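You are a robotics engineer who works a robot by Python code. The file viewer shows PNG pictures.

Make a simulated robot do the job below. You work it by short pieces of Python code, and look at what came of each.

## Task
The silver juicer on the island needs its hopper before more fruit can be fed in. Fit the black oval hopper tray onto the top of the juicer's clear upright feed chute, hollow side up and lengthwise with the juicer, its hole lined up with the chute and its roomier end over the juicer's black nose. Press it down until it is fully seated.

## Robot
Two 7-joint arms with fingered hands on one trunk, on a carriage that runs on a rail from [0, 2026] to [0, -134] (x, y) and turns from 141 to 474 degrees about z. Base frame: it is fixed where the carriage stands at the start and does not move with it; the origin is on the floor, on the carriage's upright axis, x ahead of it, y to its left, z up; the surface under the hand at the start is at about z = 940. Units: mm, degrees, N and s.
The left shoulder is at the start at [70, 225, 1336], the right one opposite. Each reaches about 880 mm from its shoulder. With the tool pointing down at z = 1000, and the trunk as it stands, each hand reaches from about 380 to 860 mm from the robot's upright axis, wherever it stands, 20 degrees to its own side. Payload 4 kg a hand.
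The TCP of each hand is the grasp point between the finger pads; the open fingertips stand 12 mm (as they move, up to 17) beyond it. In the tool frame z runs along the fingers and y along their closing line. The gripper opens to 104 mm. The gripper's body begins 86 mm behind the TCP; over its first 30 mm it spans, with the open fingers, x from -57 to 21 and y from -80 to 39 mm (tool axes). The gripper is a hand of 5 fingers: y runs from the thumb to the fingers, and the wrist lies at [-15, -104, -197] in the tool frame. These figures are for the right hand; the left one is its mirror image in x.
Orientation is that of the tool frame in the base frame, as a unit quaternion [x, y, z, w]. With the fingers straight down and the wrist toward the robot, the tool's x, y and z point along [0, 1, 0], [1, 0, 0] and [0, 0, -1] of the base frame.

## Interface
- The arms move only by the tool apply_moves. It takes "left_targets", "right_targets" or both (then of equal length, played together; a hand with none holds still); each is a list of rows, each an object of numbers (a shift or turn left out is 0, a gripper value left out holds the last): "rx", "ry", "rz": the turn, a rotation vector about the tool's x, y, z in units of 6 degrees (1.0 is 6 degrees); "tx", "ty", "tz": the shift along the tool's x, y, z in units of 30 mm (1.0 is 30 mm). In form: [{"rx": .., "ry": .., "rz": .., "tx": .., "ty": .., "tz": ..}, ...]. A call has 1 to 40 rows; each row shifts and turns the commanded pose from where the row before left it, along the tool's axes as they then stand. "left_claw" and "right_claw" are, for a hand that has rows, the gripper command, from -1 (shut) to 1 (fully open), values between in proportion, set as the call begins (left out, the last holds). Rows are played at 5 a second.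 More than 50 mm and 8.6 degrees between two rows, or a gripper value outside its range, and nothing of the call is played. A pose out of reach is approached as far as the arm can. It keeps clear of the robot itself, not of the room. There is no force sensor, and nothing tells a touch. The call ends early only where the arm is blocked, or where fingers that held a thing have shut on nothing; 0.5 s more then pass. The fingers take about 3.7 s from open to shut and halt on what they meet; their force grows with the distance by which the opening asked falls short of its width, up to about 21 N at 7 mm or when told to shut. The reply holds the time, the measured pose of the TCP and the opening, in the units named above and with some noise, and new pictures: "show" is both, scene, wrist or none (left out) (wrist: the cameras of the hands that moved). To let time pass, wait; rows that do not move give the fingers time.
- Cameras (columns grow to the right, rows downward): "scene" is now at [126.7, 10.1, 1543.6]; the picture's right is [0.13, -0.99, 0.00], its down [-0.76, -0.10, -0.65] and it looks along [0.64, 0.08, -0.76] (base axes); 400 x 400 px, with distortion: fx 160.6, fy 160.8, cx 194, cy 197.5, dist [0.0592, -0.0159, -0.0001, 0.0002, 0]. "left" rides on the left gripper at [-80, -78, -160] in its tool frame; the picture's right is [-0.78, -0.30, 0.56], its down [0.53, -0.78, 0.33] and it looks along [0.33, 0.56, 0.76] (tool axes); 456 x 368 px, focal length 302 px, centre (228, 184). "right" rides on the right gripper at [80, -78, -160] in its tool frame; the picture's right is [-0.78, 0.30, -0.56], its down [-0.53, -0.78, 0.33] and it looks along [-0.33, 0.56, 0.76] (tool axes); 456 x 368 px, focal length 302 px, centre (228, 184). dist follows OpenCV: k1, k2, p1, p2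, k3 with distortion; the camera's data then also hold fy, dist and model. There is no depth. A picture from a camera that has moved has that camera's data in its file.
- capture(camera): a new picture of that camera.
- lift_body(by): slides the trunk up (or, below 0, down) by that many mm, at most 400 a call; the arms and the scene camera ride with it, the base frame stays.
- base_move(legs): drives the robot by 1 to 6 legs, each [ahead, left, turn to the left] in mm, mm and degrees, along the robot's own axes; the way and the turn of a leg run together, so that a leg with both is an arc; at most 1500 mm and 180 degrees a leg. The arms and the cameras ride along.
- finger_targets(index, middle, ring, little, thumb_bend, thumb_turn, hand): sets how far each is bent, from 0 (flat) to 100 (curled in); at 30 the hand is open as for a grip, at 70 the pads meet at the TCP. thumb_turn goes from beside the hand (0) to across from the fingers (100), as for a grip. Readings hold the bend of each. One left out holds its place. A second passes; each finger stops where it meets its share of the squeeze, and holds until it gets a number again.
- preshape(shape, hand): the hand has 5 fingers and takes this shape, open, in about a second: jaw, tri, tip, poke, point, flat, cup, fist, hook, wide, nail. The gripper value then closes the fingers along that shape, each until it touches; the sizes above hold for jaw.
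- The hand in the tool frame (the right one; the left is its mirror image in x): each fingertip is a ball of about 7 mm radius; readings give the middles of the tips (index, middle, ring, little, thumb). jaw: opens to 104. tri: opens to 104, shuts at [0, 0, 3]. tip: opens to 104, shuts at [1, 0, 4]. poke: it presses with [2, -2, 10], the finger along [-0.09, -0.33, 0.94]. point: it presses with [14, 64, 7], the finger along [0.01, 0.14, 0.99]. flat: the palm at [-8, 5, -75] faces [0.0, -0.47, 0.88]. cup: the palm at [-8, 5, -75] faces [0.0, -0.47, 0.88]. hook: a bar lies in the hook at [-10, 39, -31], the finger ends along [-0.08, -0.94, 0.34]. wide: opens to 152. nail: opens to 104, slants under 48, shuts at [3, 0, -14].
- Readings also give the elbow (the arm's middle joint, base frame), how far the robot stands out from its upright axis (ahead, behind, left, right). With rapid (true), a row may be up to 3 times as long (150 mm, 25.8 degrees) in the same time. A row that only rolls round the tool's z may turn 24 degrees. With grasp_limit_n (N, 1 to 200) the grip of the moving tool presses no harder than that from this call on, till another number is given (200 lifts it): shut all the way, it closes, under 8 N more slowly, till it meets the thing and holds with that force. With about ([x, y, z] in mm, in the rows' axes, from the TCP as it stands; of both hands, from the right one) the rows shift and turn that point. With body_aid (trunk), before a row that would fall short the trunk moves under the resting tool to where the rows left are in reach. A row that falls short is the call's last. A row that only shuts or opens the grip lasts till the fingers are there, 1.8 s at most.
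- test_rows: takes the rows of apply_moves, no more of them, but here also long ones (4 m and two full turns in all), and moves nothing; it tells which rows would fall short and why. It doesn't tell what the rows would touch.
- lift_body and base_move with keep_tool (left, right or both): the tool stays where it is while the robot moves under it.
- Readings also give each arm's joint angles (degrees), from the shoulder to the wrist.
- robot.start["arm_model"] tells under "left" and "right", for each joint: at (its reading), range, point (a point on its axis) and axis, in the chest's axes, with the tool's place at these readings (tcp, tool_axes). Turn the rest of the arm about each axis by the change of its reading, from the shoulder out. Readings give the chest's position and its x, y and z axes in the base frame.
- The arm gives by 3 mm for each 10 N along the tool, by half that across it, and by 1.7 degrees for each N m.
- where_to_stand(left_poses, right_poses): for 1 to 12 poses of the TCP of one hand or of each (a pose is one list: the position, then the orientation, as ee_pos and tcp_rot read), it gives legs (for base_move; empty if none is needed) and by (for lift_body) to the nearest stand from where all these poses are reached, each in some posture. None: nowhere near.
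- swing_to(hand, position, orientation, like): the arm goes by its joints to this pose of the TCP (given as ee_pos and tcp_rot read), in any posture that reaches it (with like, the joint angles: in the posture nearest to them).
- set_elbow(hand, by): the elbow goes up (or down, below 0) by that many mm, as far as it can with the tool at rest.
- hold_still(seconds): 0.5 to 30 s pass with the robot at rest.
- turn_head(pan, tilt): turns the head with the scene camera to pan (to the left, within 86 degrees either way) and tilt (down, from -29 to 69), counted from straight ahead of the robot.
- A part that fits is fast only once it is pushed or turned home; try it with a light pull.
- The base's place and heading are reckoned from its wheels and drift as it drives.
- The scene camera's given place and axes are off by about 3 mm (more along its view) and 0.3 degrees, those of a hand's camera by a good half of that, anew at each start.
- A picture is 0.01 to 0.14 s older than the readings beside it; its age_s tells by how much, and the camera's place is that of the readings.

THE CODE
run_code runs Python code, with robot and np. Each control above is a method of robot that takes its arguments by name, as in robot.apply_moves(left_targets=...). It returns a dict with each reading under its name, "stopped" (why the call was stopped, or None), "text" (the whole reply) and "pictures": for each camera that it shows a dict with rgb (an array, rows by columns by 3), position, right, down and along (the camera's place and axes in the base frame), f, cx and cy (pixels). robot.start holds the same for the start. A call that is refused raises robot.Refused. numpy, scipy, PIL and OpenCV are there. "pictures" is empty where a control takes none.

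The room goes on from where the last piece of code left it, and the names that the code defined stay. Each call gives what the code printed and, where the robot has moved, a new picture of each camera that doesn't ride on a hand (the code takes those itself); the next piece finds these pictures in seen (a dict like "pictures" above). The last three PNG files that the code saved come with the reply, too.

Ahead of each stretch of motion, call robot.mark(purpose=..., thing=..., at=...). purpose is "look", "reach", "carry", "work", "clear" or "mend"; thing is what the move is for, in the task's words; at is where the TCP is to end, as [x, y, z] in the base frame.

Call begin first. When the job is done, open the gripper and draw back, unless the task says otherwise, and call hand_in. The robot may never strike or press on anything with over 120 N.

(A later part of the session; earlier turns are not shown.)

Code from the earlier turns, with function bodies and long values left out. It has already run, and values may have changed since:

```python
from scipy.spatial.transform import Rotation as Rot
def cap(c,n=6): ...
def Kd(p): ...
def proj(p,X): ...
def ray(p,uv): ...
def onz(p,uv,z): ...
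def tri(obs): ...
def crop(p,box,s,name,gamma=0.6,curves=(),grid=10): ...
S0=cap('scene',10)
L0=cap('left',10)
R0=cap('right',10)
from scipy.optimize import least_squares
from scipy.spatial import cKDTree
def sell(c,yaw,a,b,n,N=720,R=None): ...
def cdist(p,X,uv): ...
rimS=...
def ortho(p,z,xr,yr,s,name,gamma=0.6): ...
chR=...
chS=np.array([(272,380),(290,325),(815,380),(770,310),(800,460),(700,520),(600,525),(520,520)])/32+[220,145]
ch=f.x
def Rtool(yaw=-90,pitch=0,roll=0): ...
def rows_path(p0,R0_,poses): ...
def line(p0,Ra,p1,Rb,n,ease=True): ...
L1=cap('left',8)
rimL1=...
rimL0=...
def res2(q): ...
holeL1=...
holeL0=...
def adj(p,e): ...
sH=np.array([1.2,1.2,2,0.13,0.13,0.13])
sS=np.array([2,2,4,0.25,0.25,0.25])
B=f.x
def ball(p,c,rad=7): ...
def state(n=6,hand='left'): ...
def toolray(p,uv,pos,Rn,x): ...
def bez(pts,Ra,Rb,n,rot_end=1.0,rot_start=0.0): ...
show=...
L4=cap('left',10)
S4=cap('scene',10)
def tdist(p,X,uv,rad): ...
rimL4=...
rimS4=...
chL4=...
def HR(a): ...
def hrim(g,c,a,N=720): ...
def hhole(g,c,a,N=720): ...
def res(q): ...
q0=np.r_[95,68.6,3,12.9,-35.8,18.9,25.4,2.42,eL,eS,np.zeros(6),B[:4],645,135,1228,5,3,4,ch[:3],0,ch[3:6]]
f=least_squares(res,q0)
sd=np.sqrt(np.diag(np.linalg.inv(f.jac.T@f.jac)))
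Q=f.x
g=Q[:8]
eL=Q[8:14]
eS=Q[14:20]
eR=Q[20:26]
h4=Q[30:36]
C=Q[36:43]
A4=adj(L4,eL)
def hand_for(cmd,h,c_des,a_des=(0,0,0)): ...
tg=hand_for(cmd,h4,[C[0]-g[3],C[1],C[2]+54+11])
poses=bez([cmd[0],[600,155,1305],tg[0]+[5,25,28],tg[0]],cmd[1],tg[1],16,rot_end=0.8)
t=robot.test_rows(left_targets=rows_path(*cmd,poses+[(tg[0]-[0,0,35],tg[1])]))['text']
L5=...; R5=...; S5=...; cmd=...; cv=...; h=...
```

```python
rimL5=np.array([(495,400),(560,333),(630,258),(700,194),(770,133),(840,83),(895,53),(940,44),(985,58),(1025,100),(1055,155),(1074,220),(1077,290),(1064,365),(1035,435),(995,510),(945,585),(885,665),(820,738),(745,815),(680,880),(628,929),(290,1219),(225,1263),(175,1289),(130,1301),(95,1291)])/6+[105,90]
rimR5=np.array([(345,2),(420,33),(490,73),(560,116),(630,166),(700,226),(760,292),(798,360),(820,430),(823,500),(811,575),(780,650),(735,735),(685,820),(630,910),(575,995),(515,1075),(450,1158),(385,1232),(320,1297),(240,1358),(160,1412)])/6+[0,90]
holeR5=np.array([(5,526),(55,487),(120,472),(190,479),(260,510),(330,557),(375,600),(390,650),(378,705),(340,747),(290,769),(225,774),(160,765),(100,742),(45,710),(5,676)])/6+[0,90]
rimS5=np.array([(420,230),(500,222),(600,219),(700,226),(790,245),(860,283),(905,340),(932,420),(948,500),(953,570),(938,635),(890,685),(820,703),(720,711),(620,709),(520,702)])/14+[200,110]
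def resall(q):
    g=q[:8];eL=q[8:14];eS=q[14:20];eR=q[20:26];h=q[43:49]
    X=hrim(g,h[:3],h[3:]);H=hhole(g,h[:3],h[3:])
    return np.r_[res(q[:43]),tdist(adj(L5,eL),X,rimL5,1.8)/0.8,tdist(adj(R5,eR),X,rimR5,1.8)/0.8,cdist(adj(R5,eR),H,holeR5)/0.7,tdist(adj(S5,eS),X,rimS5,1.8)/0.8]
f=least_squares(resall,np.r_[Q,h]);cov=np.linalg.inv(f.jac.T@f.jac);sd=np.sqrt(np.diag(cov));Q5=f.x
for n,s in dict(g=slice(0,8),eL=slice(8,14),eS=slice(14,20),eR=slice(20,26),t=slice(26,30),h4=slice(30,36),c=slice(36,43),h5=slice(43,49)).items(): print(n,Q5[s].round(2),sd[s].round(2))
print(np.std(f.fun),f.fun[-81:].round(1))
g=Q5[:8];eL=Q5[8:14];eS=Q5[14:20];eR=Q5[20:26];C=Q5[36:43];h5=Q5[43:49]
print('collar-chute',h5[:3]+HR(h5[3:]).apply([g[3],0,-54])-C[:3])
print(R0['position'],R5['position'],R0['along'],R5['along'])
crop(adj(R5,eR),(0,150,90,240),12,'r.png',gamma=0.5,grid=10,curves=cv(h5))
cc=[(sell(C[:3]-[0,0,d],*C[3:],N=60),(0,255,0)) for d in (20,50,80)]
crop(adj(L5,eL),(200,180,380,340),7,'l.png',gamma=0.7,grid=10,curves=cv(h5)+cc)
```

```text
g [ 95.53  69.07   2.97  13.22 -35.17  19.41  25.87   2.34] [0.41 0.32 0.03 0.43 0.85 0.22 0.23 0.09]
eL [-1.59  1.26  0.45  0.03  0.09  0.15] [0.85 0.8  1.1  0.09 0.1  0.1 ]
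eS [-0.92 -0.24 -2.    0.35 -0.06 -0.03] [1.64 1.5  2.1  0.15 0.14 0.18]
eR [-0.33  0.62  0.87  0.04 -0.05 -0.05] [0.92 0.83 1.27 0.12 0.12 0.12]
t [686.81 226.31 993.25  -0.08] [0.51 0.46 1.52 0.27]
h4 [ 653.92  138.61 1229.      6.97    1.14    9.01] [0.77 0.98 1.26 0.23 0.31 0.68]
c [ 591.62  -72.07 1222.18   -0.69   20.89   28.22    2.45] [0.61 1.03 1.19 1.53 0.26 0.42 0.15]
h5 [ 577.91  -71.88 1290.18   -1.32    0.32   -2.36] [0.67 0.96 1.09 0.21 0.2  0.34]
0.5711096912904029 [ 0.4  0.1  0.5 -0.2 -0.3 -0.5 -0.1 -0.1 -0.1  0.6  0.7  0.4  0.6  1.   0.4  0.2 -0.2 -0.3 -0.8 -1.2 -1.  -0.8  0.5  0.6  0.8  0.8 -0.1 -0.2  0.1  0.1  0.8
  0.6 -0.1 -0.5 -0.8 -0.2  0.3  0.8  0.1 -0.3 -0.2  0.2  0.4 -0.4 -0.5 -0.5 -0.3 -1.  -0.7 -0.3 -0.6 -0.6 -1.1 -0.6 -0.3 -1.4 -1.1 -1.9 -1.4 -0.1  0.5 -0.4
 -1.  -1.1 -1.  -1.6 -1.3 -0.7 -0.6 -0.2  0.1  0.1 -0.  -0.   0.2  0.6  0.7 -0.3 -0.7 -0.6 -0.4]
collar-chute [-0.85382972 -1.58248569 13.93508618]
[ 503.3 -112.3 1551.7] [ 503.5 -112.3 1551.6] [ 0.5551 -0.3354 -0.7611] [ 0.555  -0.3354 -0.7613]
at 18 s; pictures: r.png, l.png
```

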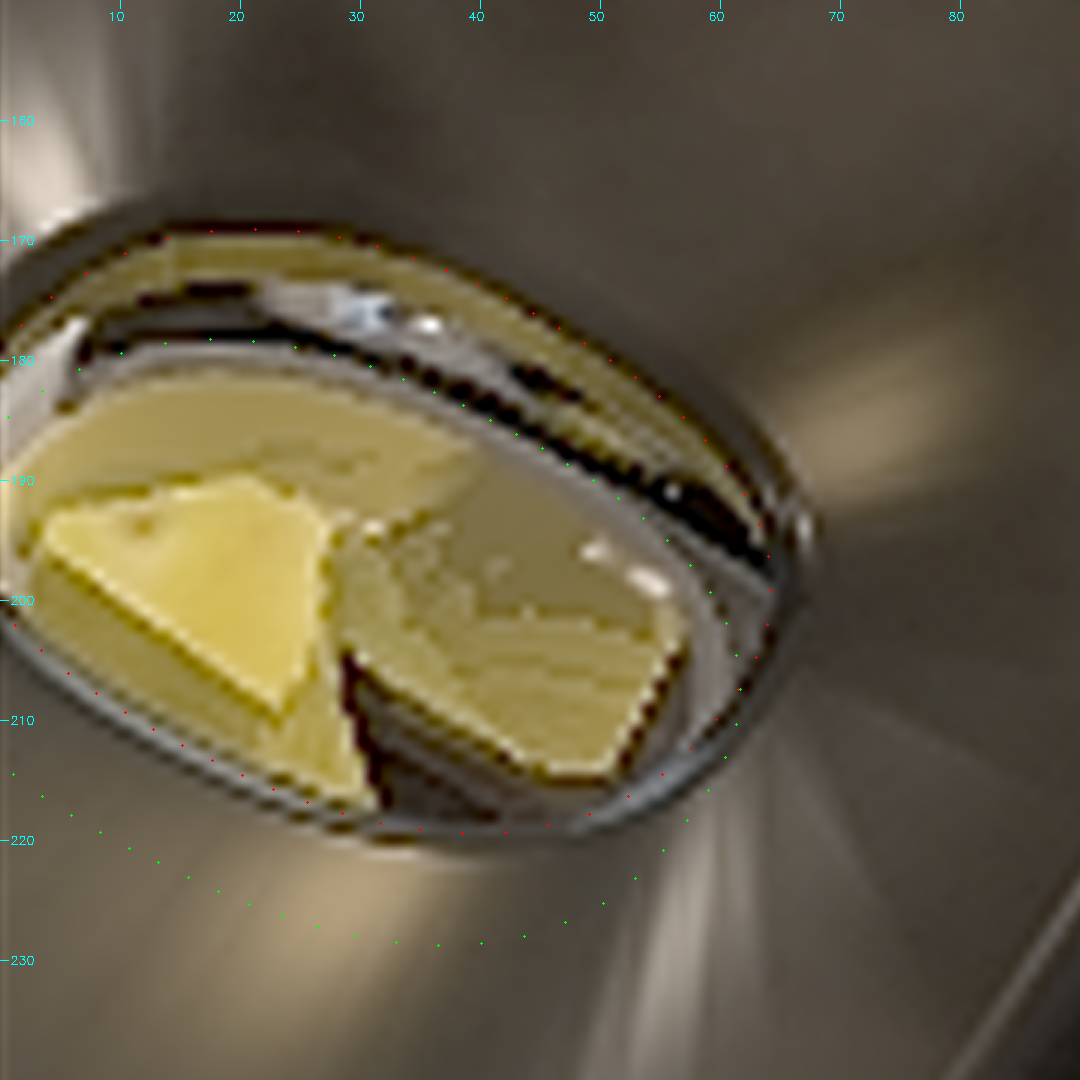

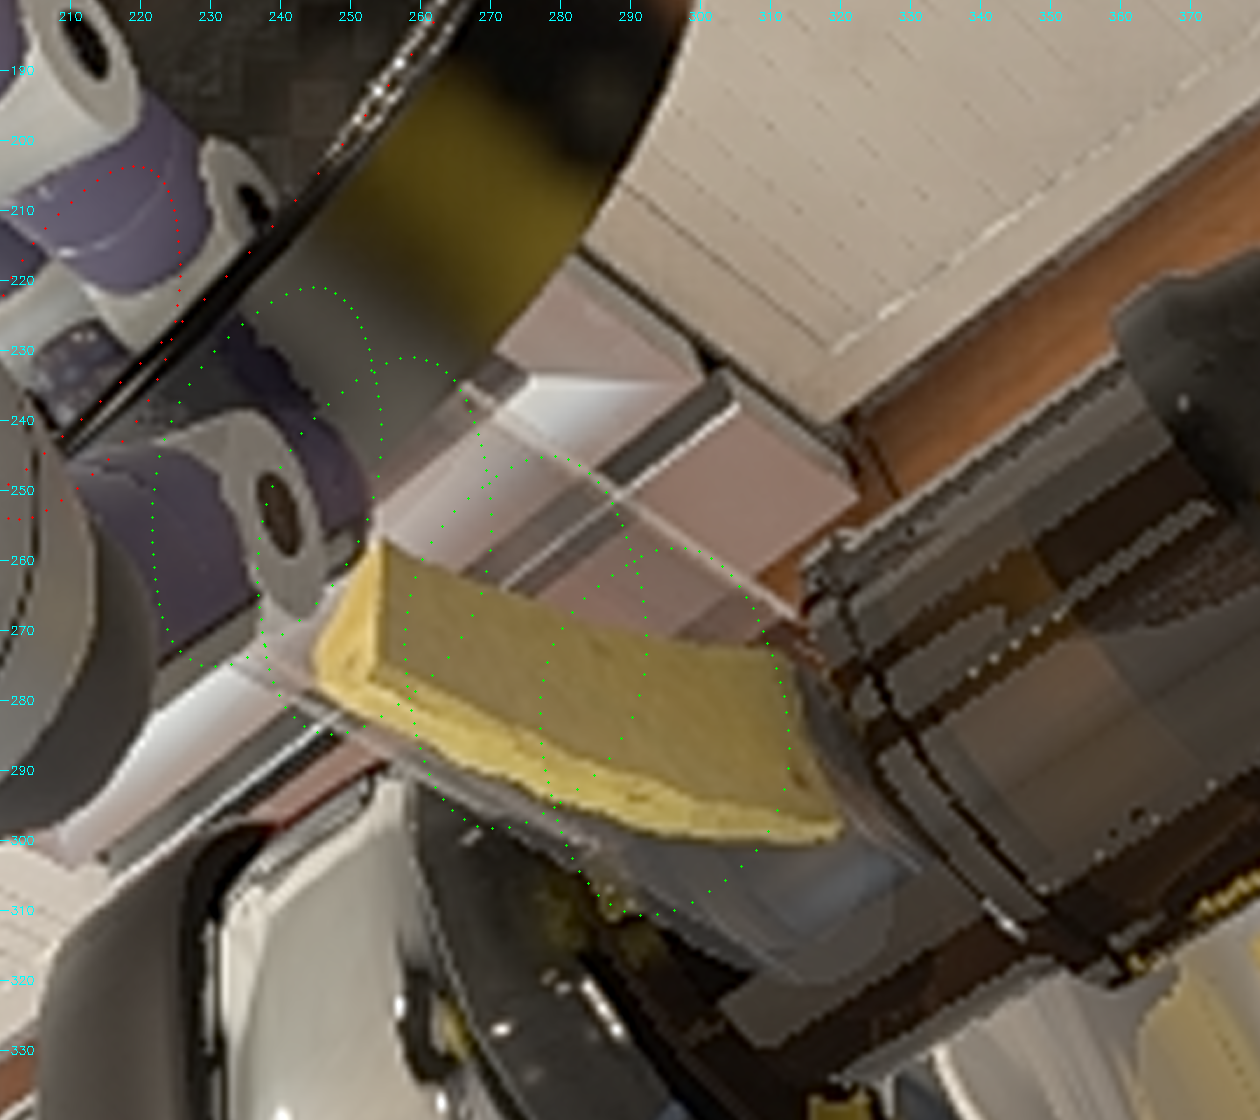

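```python
hd=np.r_[C[0]-g[3]+0.3,C[1]+0.2,C[2]+54+3,0,0,0]
tg=hand_for(cmd,h5,hd[:3]);print(tg[0]-cmd[0])
poses=line(*cmd,*tg,4)
r=robot.apply_moves(left_targets=rows_path(*cmd,poses));cmd=poses[-1];show(r)
L6=cap('left',10);S6=cap('scene',10);R6=cap('right',10)
def cv(h): return [(hrim(g,h[:3],h[3:],200),(255,0,0)),(hhole(g,h[:3],h[3:],60),(255,0,0)),(sell(C[:3],*C[3:],N=60),(0,255,0))]
crop(adj(L6,eL),(105,90,315,320),6,'l.png',gamma=0.5,grid=10,curves=cv(hd))
crop(adj(R6,eR),(0,90,180,330),6,'r.png',gamma=0.5,grid=10,curves=cv(hd))
crop(adj(R6,eR),(0,150,90,240),12,'r2.png',gamma=0.5,grid=10,curves=cv(hd))
```

```text
[-1.51253372 -0.6420765  -9.81361248]
{'stopped': None, 'clock': 18.8, 'left_ee_pos': [550.7, -13.2, 1261.9], 'left_tcp_rot': [0.976, -0.026, 0.068, 0.205], 'left_opening': 0.1, 'left_bend': [68.0, 71.0, 71.0, 72.0, 68.0, 100.0], 'left_fingertips': [[-4.8, 4.1, 4.8], [10.4, 3.4, 4.4], [26.9, 0.6, -0.1], [41.8, 1.9, -12.4], [0.2, -9.0, 2.1]], 'left_joint angles': [66.2, 24.4, -42.0, 91.9, 98.0, -73.4, -40.2], 'chest position': [-0.2, -0.2, 1335.6]}
at 19 s; pictures: scene, l.png, r.png, r2.png
```

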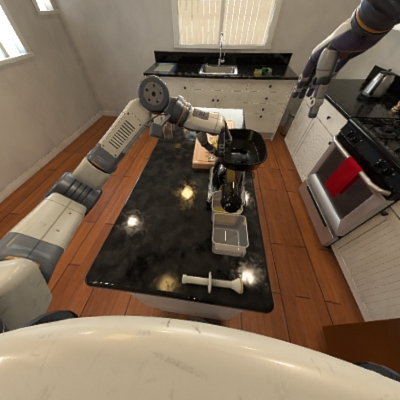

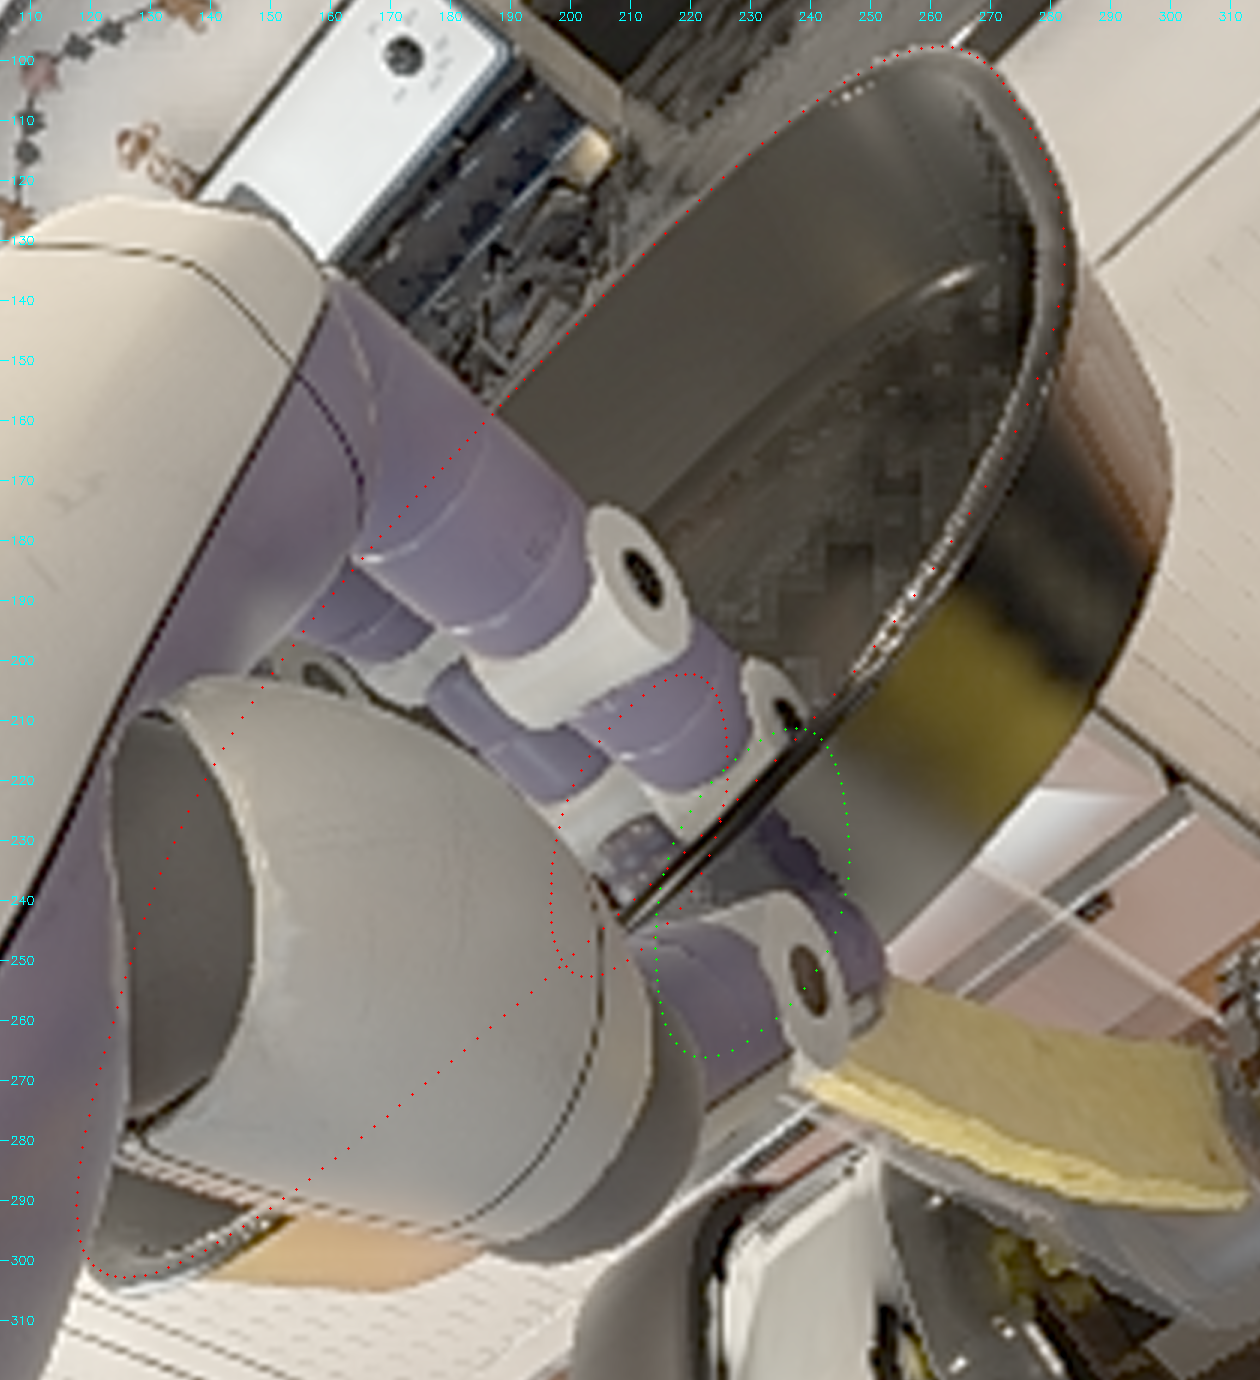

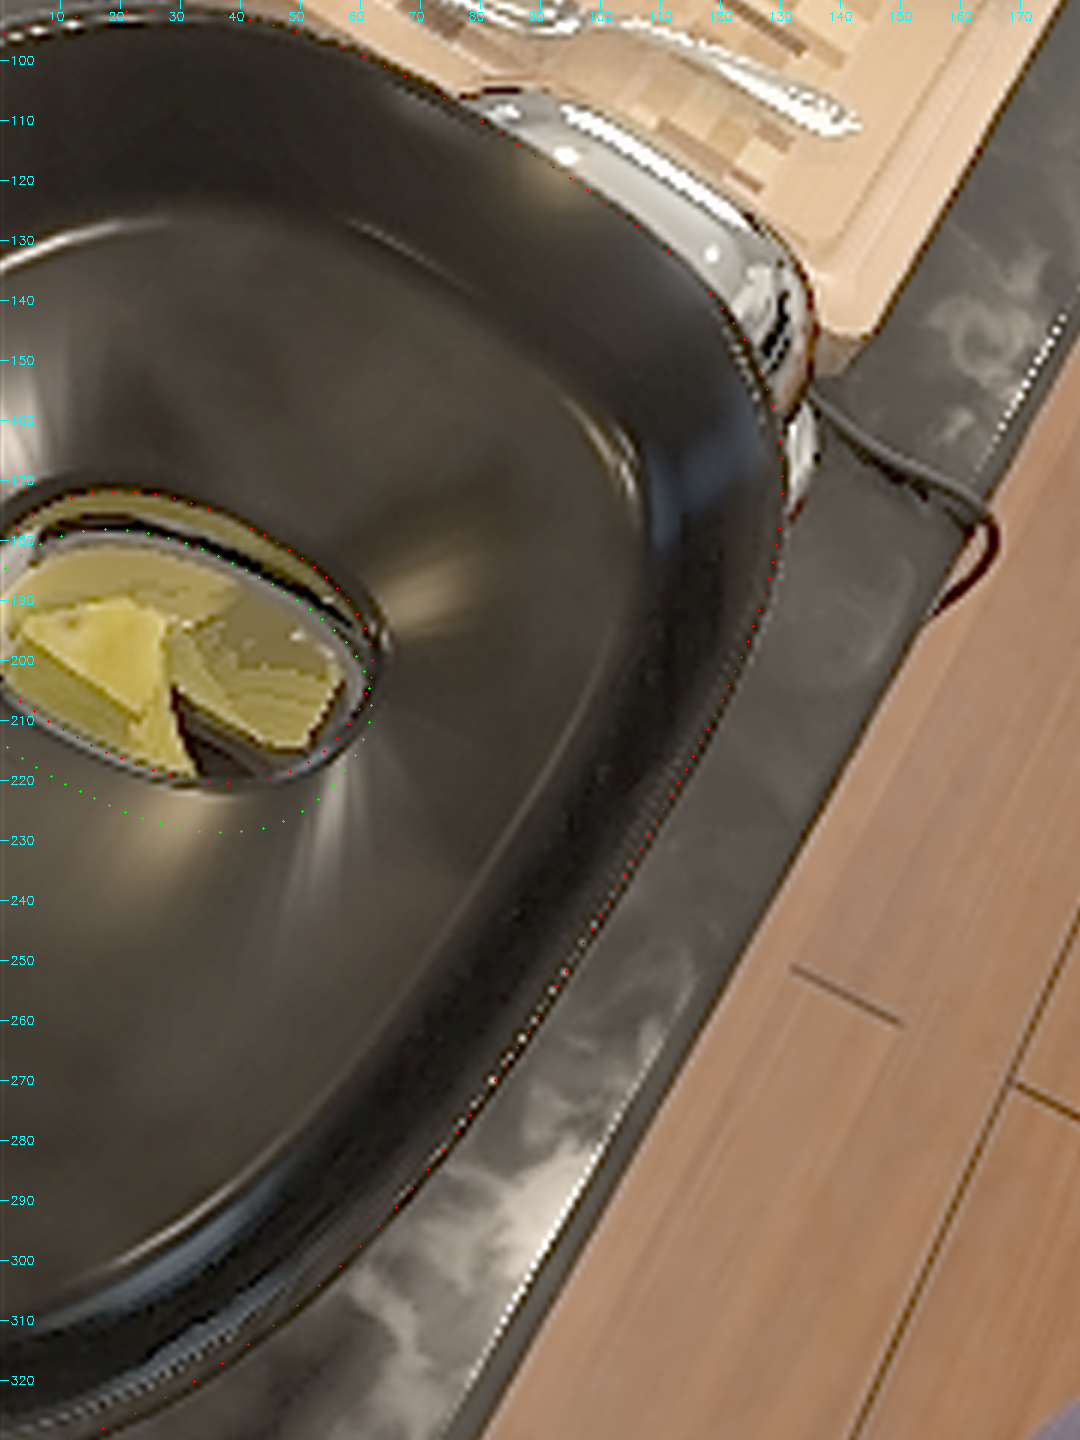

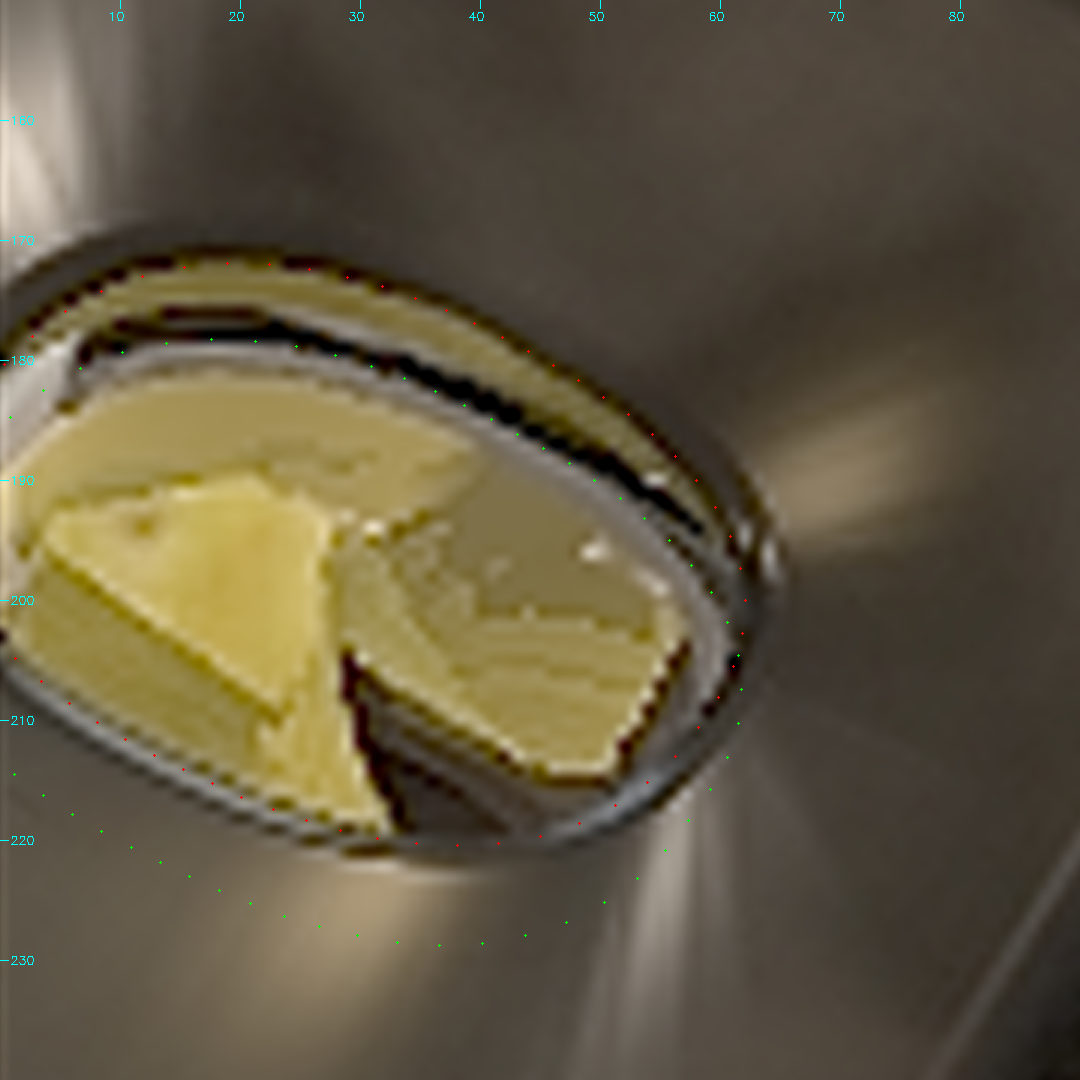

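```python
poses=line(*cmd,cmd[0]+[-0.2,0,-13],cmd[1],5)
r=robot.apply_moves(left_targets=rows_path(*cmd,poses));cmd=poses[-1];show(r)
hd=hd+[-0.2,0,-13,0,0,0]
L7=cap('left',10);S7=cap('scene',10);R7=cap('right',10)
print(L6['position'],L7['position'])
crop(adj(L7,eL),(105,70,315,320),5,'l.png',gamma=0.5,grid=10,curves=cv(hd))
crop(adj(R7,eR),(0,90,180,330),6,'r.png',gamma=0.5,grid=10,curves=cv(hd))
crop(adj(R7,eR),(0,150,90,240),12,'r2.png',gamma=0.5,grid=10,curves=cv(hd))
```

```text
{'stopped': None, 'clock': 20.3, 'left_ee_pos': [548.6, -13.4, 1247.3], 'left_tcp_rot': [0.976, -0.026, 0.068, 0.205], 'left_opening': 0.1, 'left_bend': [69.0, 71.0, 71.0, 72.0, 68.0, 100.0], 'left_fingertips': [[-4.8, 4.1, 4.8], [11.0, 2.9, 3.7], [28.4, 1.5, 1.4], [41.8, 1.9, -12.4], [0.2, -9.0, 2.1]], 'left_joint angles': [64.4, 24.7, -42.3, 92.6, 97.4, -72.5, -41.1], 'chest position': [-0.1, -0.3, 1335.6]}
[ 457.9  124.3 1364. ] [ 456.6  124.2 1349. ]
at 20 s; pictures: scene, l.png, r.png, r2.png
```

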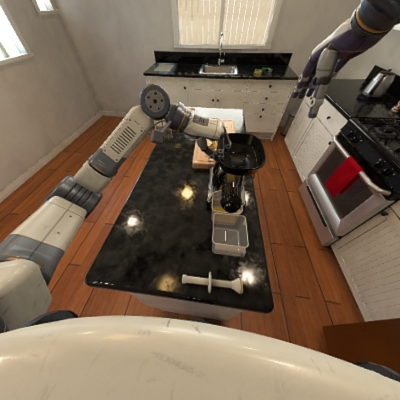

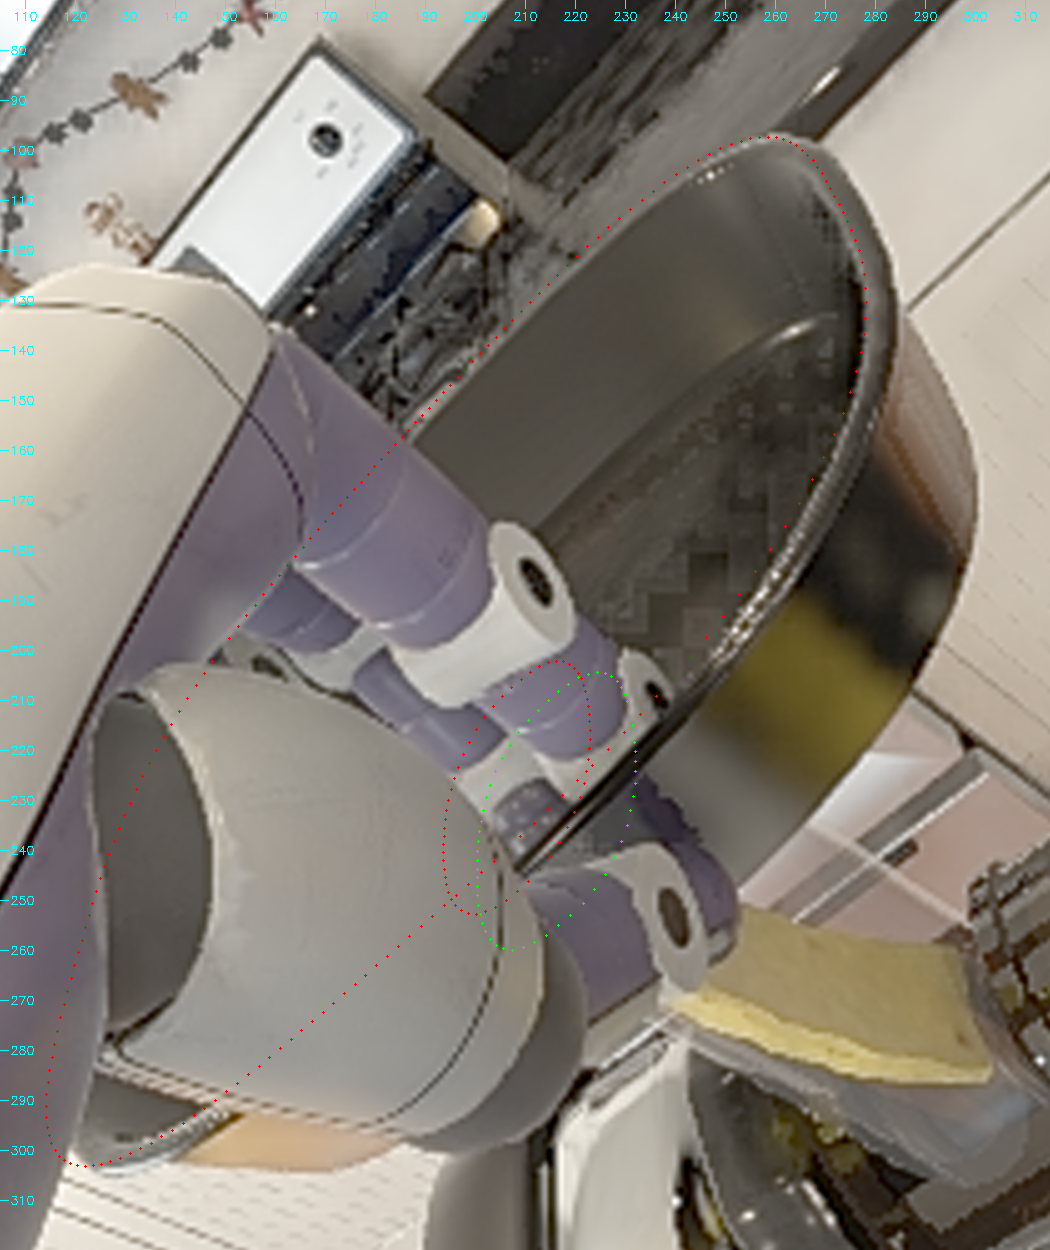

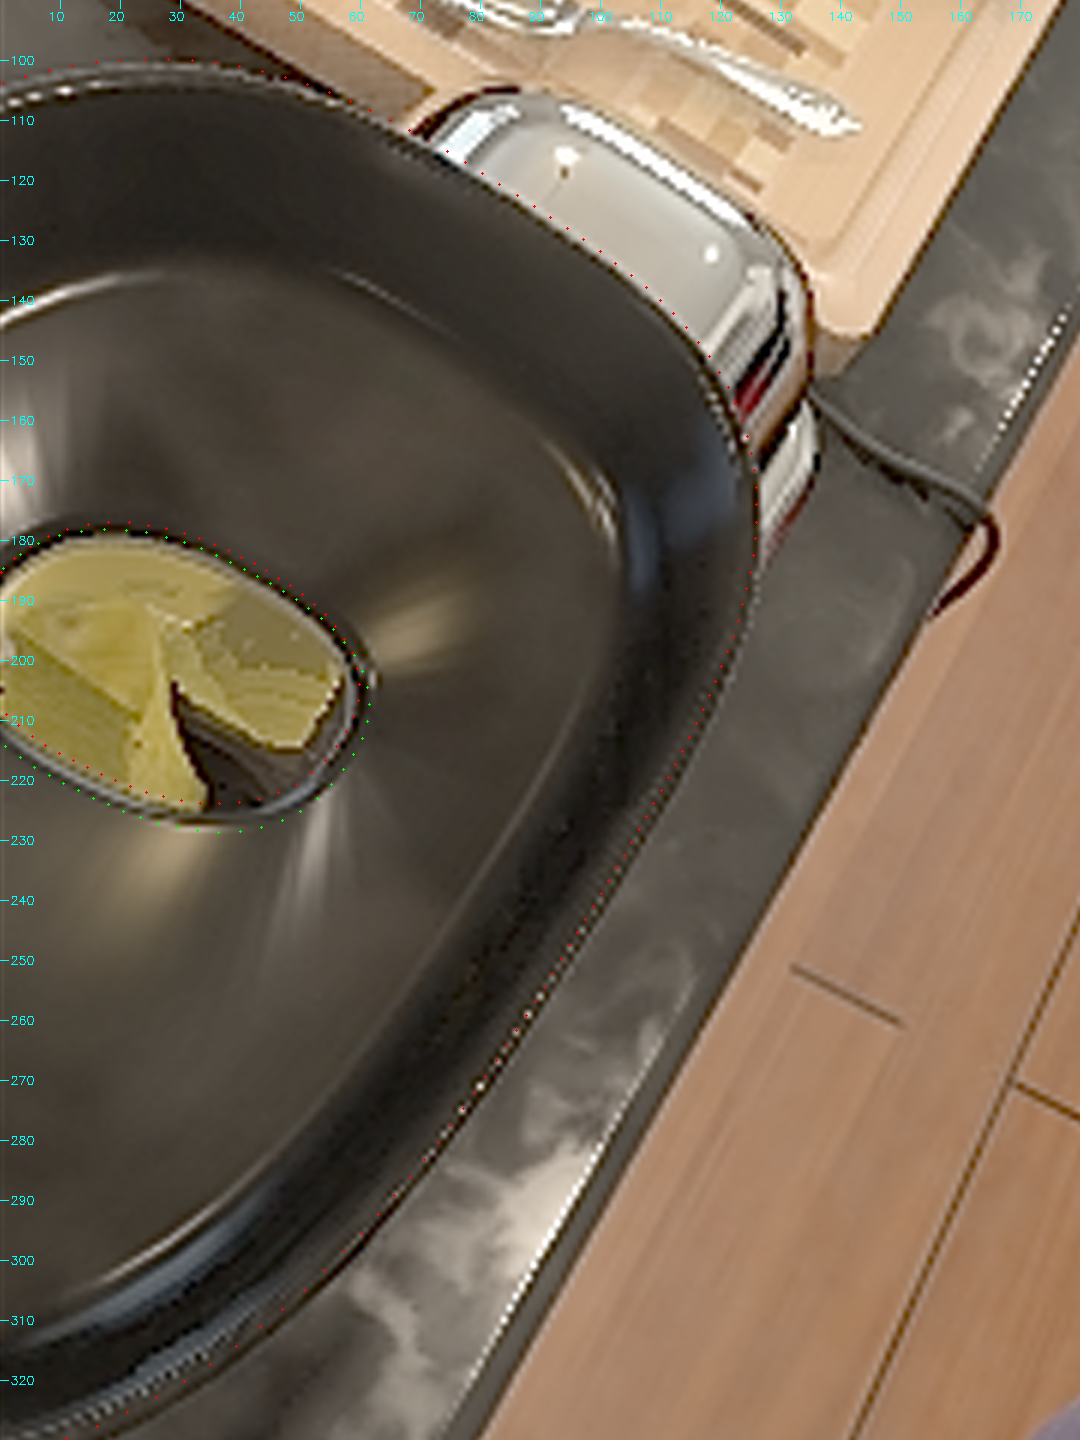

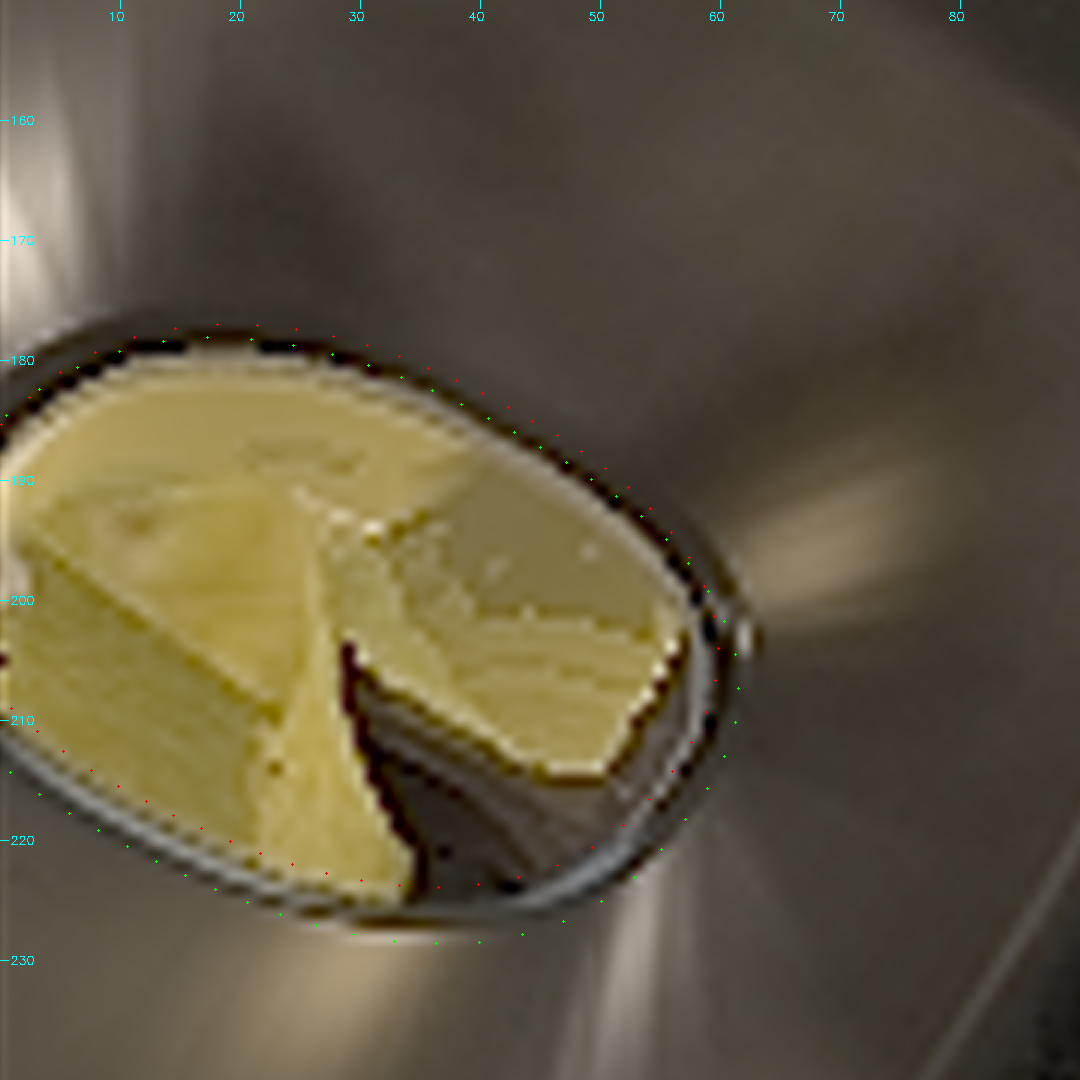

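```python
robot.mark(purpose='work',thing='black oval hopper tray',at=(cmd[0]+[0.9,0,-6]).tolist())
poses=line(*cmd,cmd[0]+[0.9,0,-6],cmd[1],3)
r=robot.apply_moves(left_targets=rows_path(*cmd,poses));cmd=poses[-1];show(r)
hd=np.r_[C[0]-g[3],C[1],1259.5,0,0,0]
L8=cap('left',10);S8=cap('scene',10);R8=cap('right',10)
print(L7['position'],L8['position'],cmd[0])
crop(adj(L8,eL),(105,70,315,320),5,'l.png',gamma=0.5,grid=10,curves=cv(hd))
crop(adj(R8,eR),(0,90,180,330),6,'r.png',gamma=0.5,grid=10,curves=cv(hd))
crop(adj(R8,eR),(0,150,90,240),12,'r2.png',gamma=0.5,grid=10,curves=cv(hd))
```

```text
{'stopped': None, 'clock': 21.3, 'left_ee_pos': [549.9, -13.0, 1243.2], 'left_tcp_rot': [0.976, -0.028, 0.068, 0.205], 'left_opening': 0.1, 'left_bend': [69.0, 71.0, 71.0, 72.0, 68.0, 100.0], 'left_fingertips': [[-4.8, 4.1, 4.8], [11.0, 2.9, 3.7], [27.0, 1.3, 1.2], [41.8, 1.9, -12.4], [0.2, -9.0, 2.1]], 'left_joint angles': [64.0, 24.7, -42.3, 92.4, 97.3, -72.4, -41.7], 'chest position': [-0.5, -0.0, 1335.7]}
[ 456.6  124.2 1349. ] [ 457.3  123.3 1344.8] [ 551.33087464  -13.36884135 1240.84505152]
at 21 s; pictures: scene, l.png, r.png, r2.png
```

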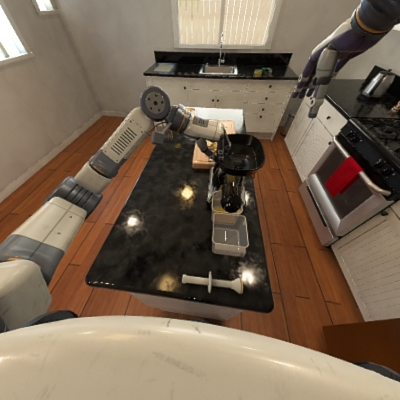

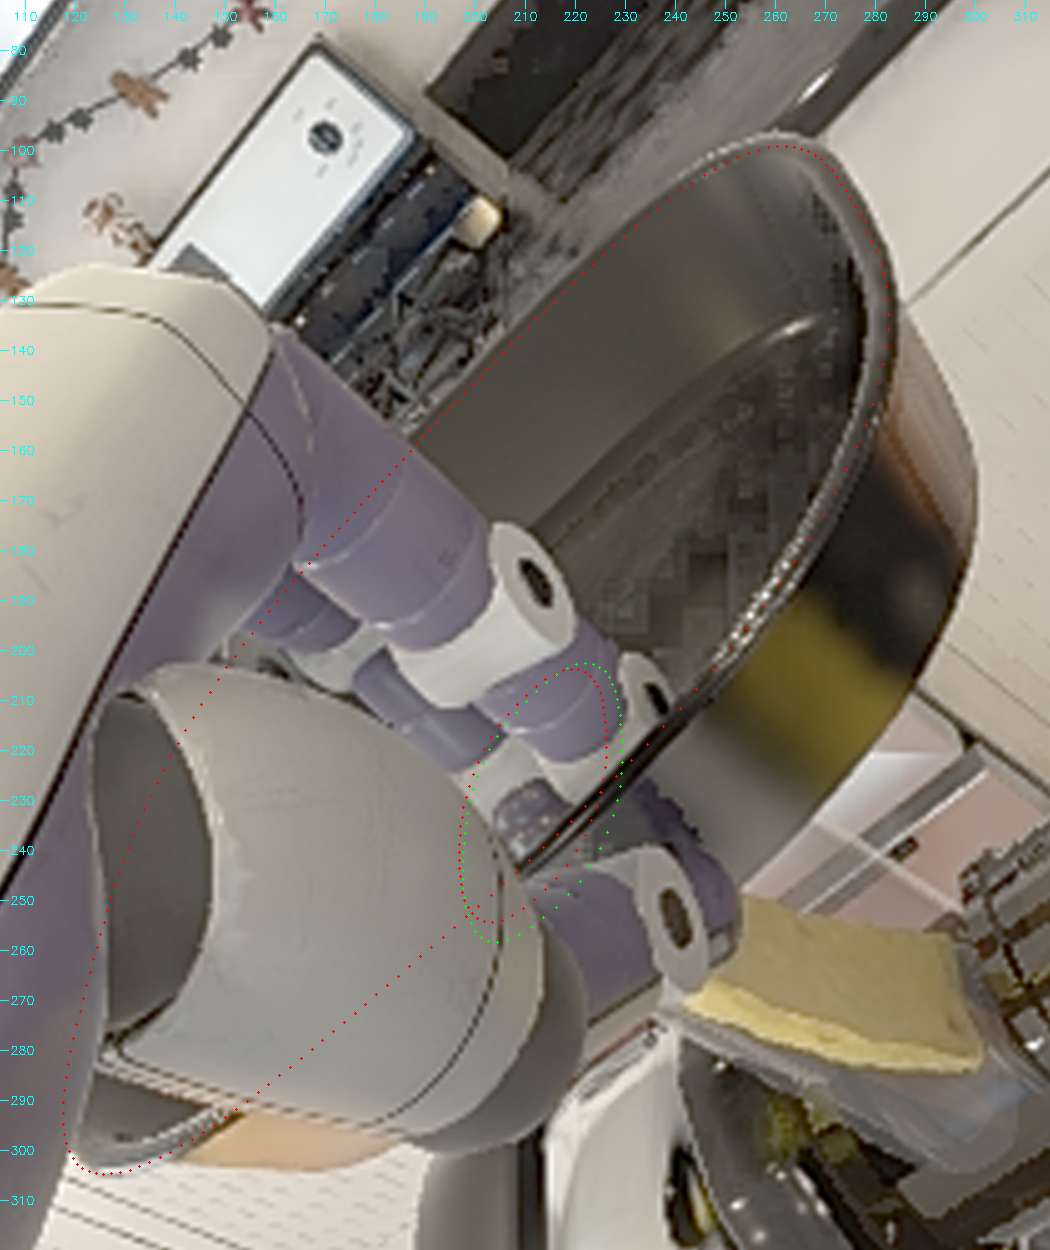

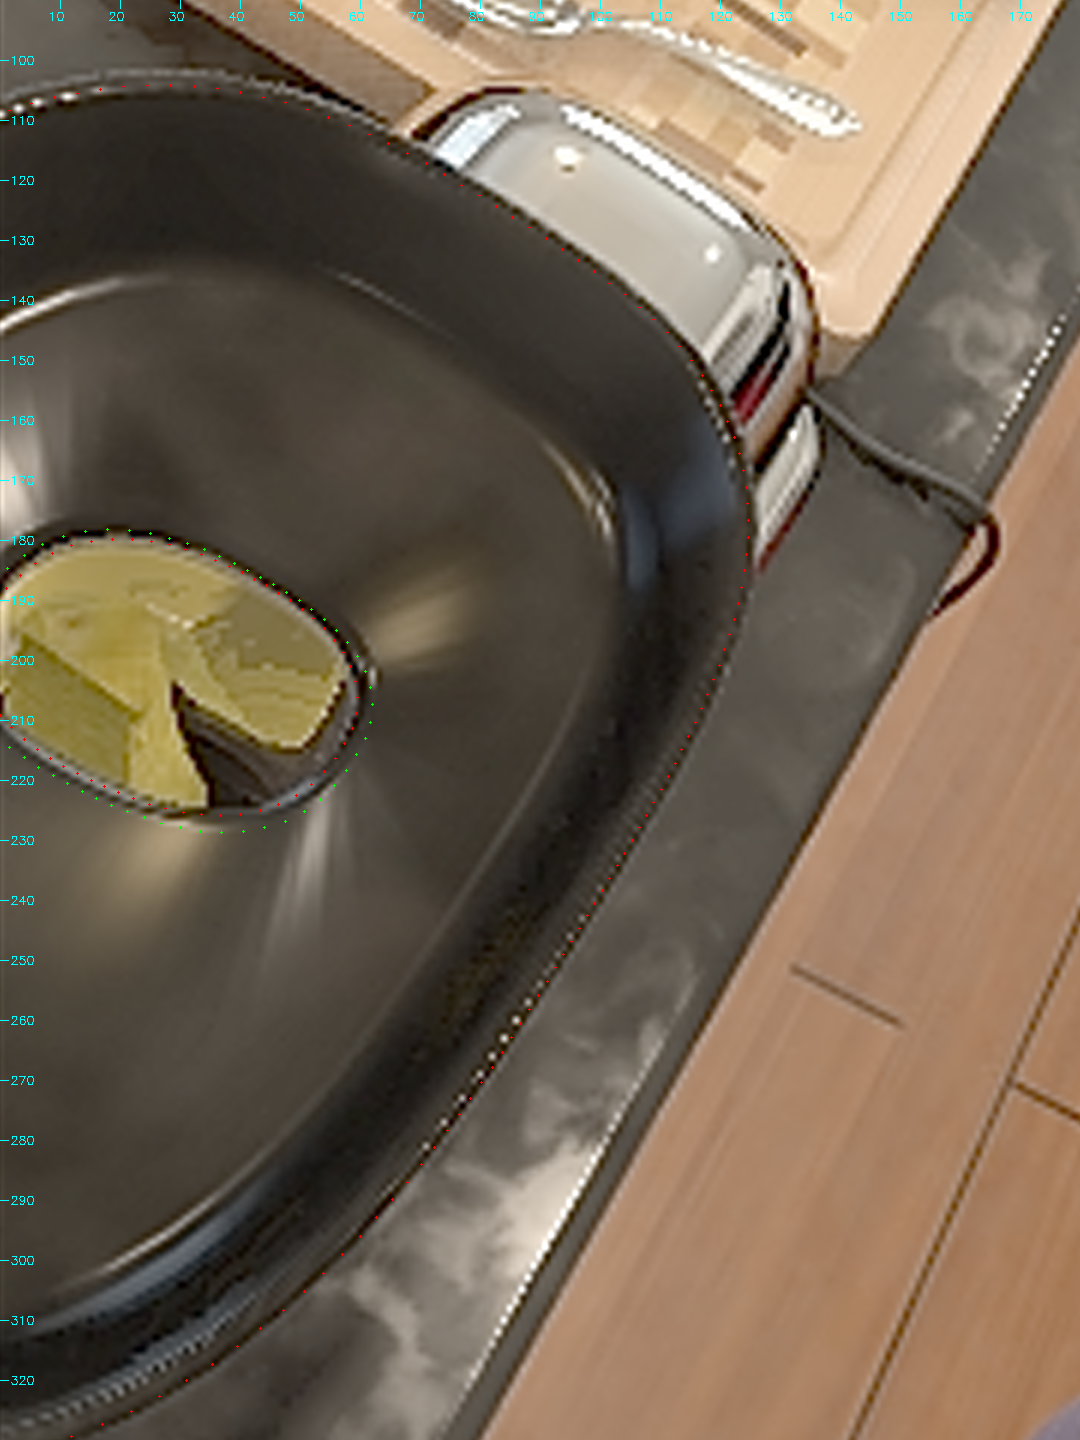

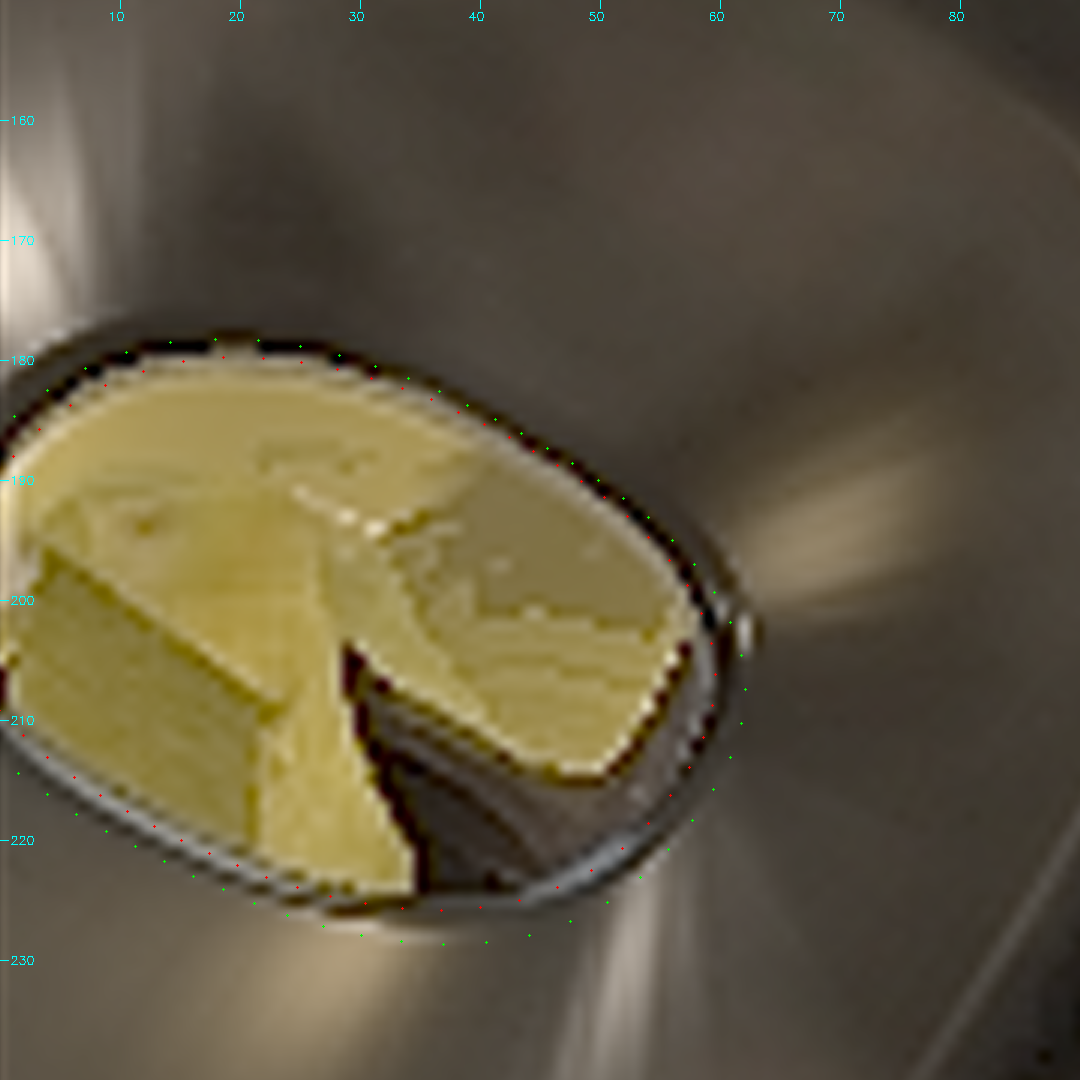

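```python
poses=line(*cmd,cmd[0]+[0,0,-4.5],cmd[1],3)
r=robot.apply_moves(left_targets=rows_path(*cmd,poses));cmd=poses[-1];show(r)
L9=cap('left',10);S9=cap('scene',10);R9=cap('right',10)
print(L8['position'],L9['position'],cmd[0])
crop(adj(L9,eL),(105,70,315,320),5,'l.png',gamma=0.5,grid=10,curves=cv(hd))
crop(adj(R9,eR),(0,90,180,330),6,'r.png',gamma=0.5,grid=10,curves=cv(hd))
crop(adj(R9,eR),(0,150,90,240),12,'r2.png',gamma=0.5,grid=10,curves=cv(hd))
```

```text
{'stopped': None, 'clock': 21.9, 'left_ee_pos': [549.7, -12.7, 1241.0], 'left_tcp_rot': [0.975, -0.028, 0.071, 0.207], 'left_opening': 0.1, 'left_bend': [69.0, 71.0, 71.0, 72.0, 68.0, 100.0], 'left_fingertips': [[-4.8, 4.1, 4.8], [11.0, 2.9, 3.7], [27.0, 1.3, 1.2], [43.5, 2.3, -11.9], [0.2, -9.0, 2.1]], 'left_joint angles': [63.7, 24.8, -42.3, 92.5, 97.2, -72.1, -41.9], 'chest position': [-0.4, 1.3, 1335.6]}
[ 457.3  123.3 1344.8] [ 457.1  124.5 1343.2] [ 551.33087464  -13.36884135 1236.34505152]
at 22 s; pictures: scene, l.png, r.png, r2.png
```

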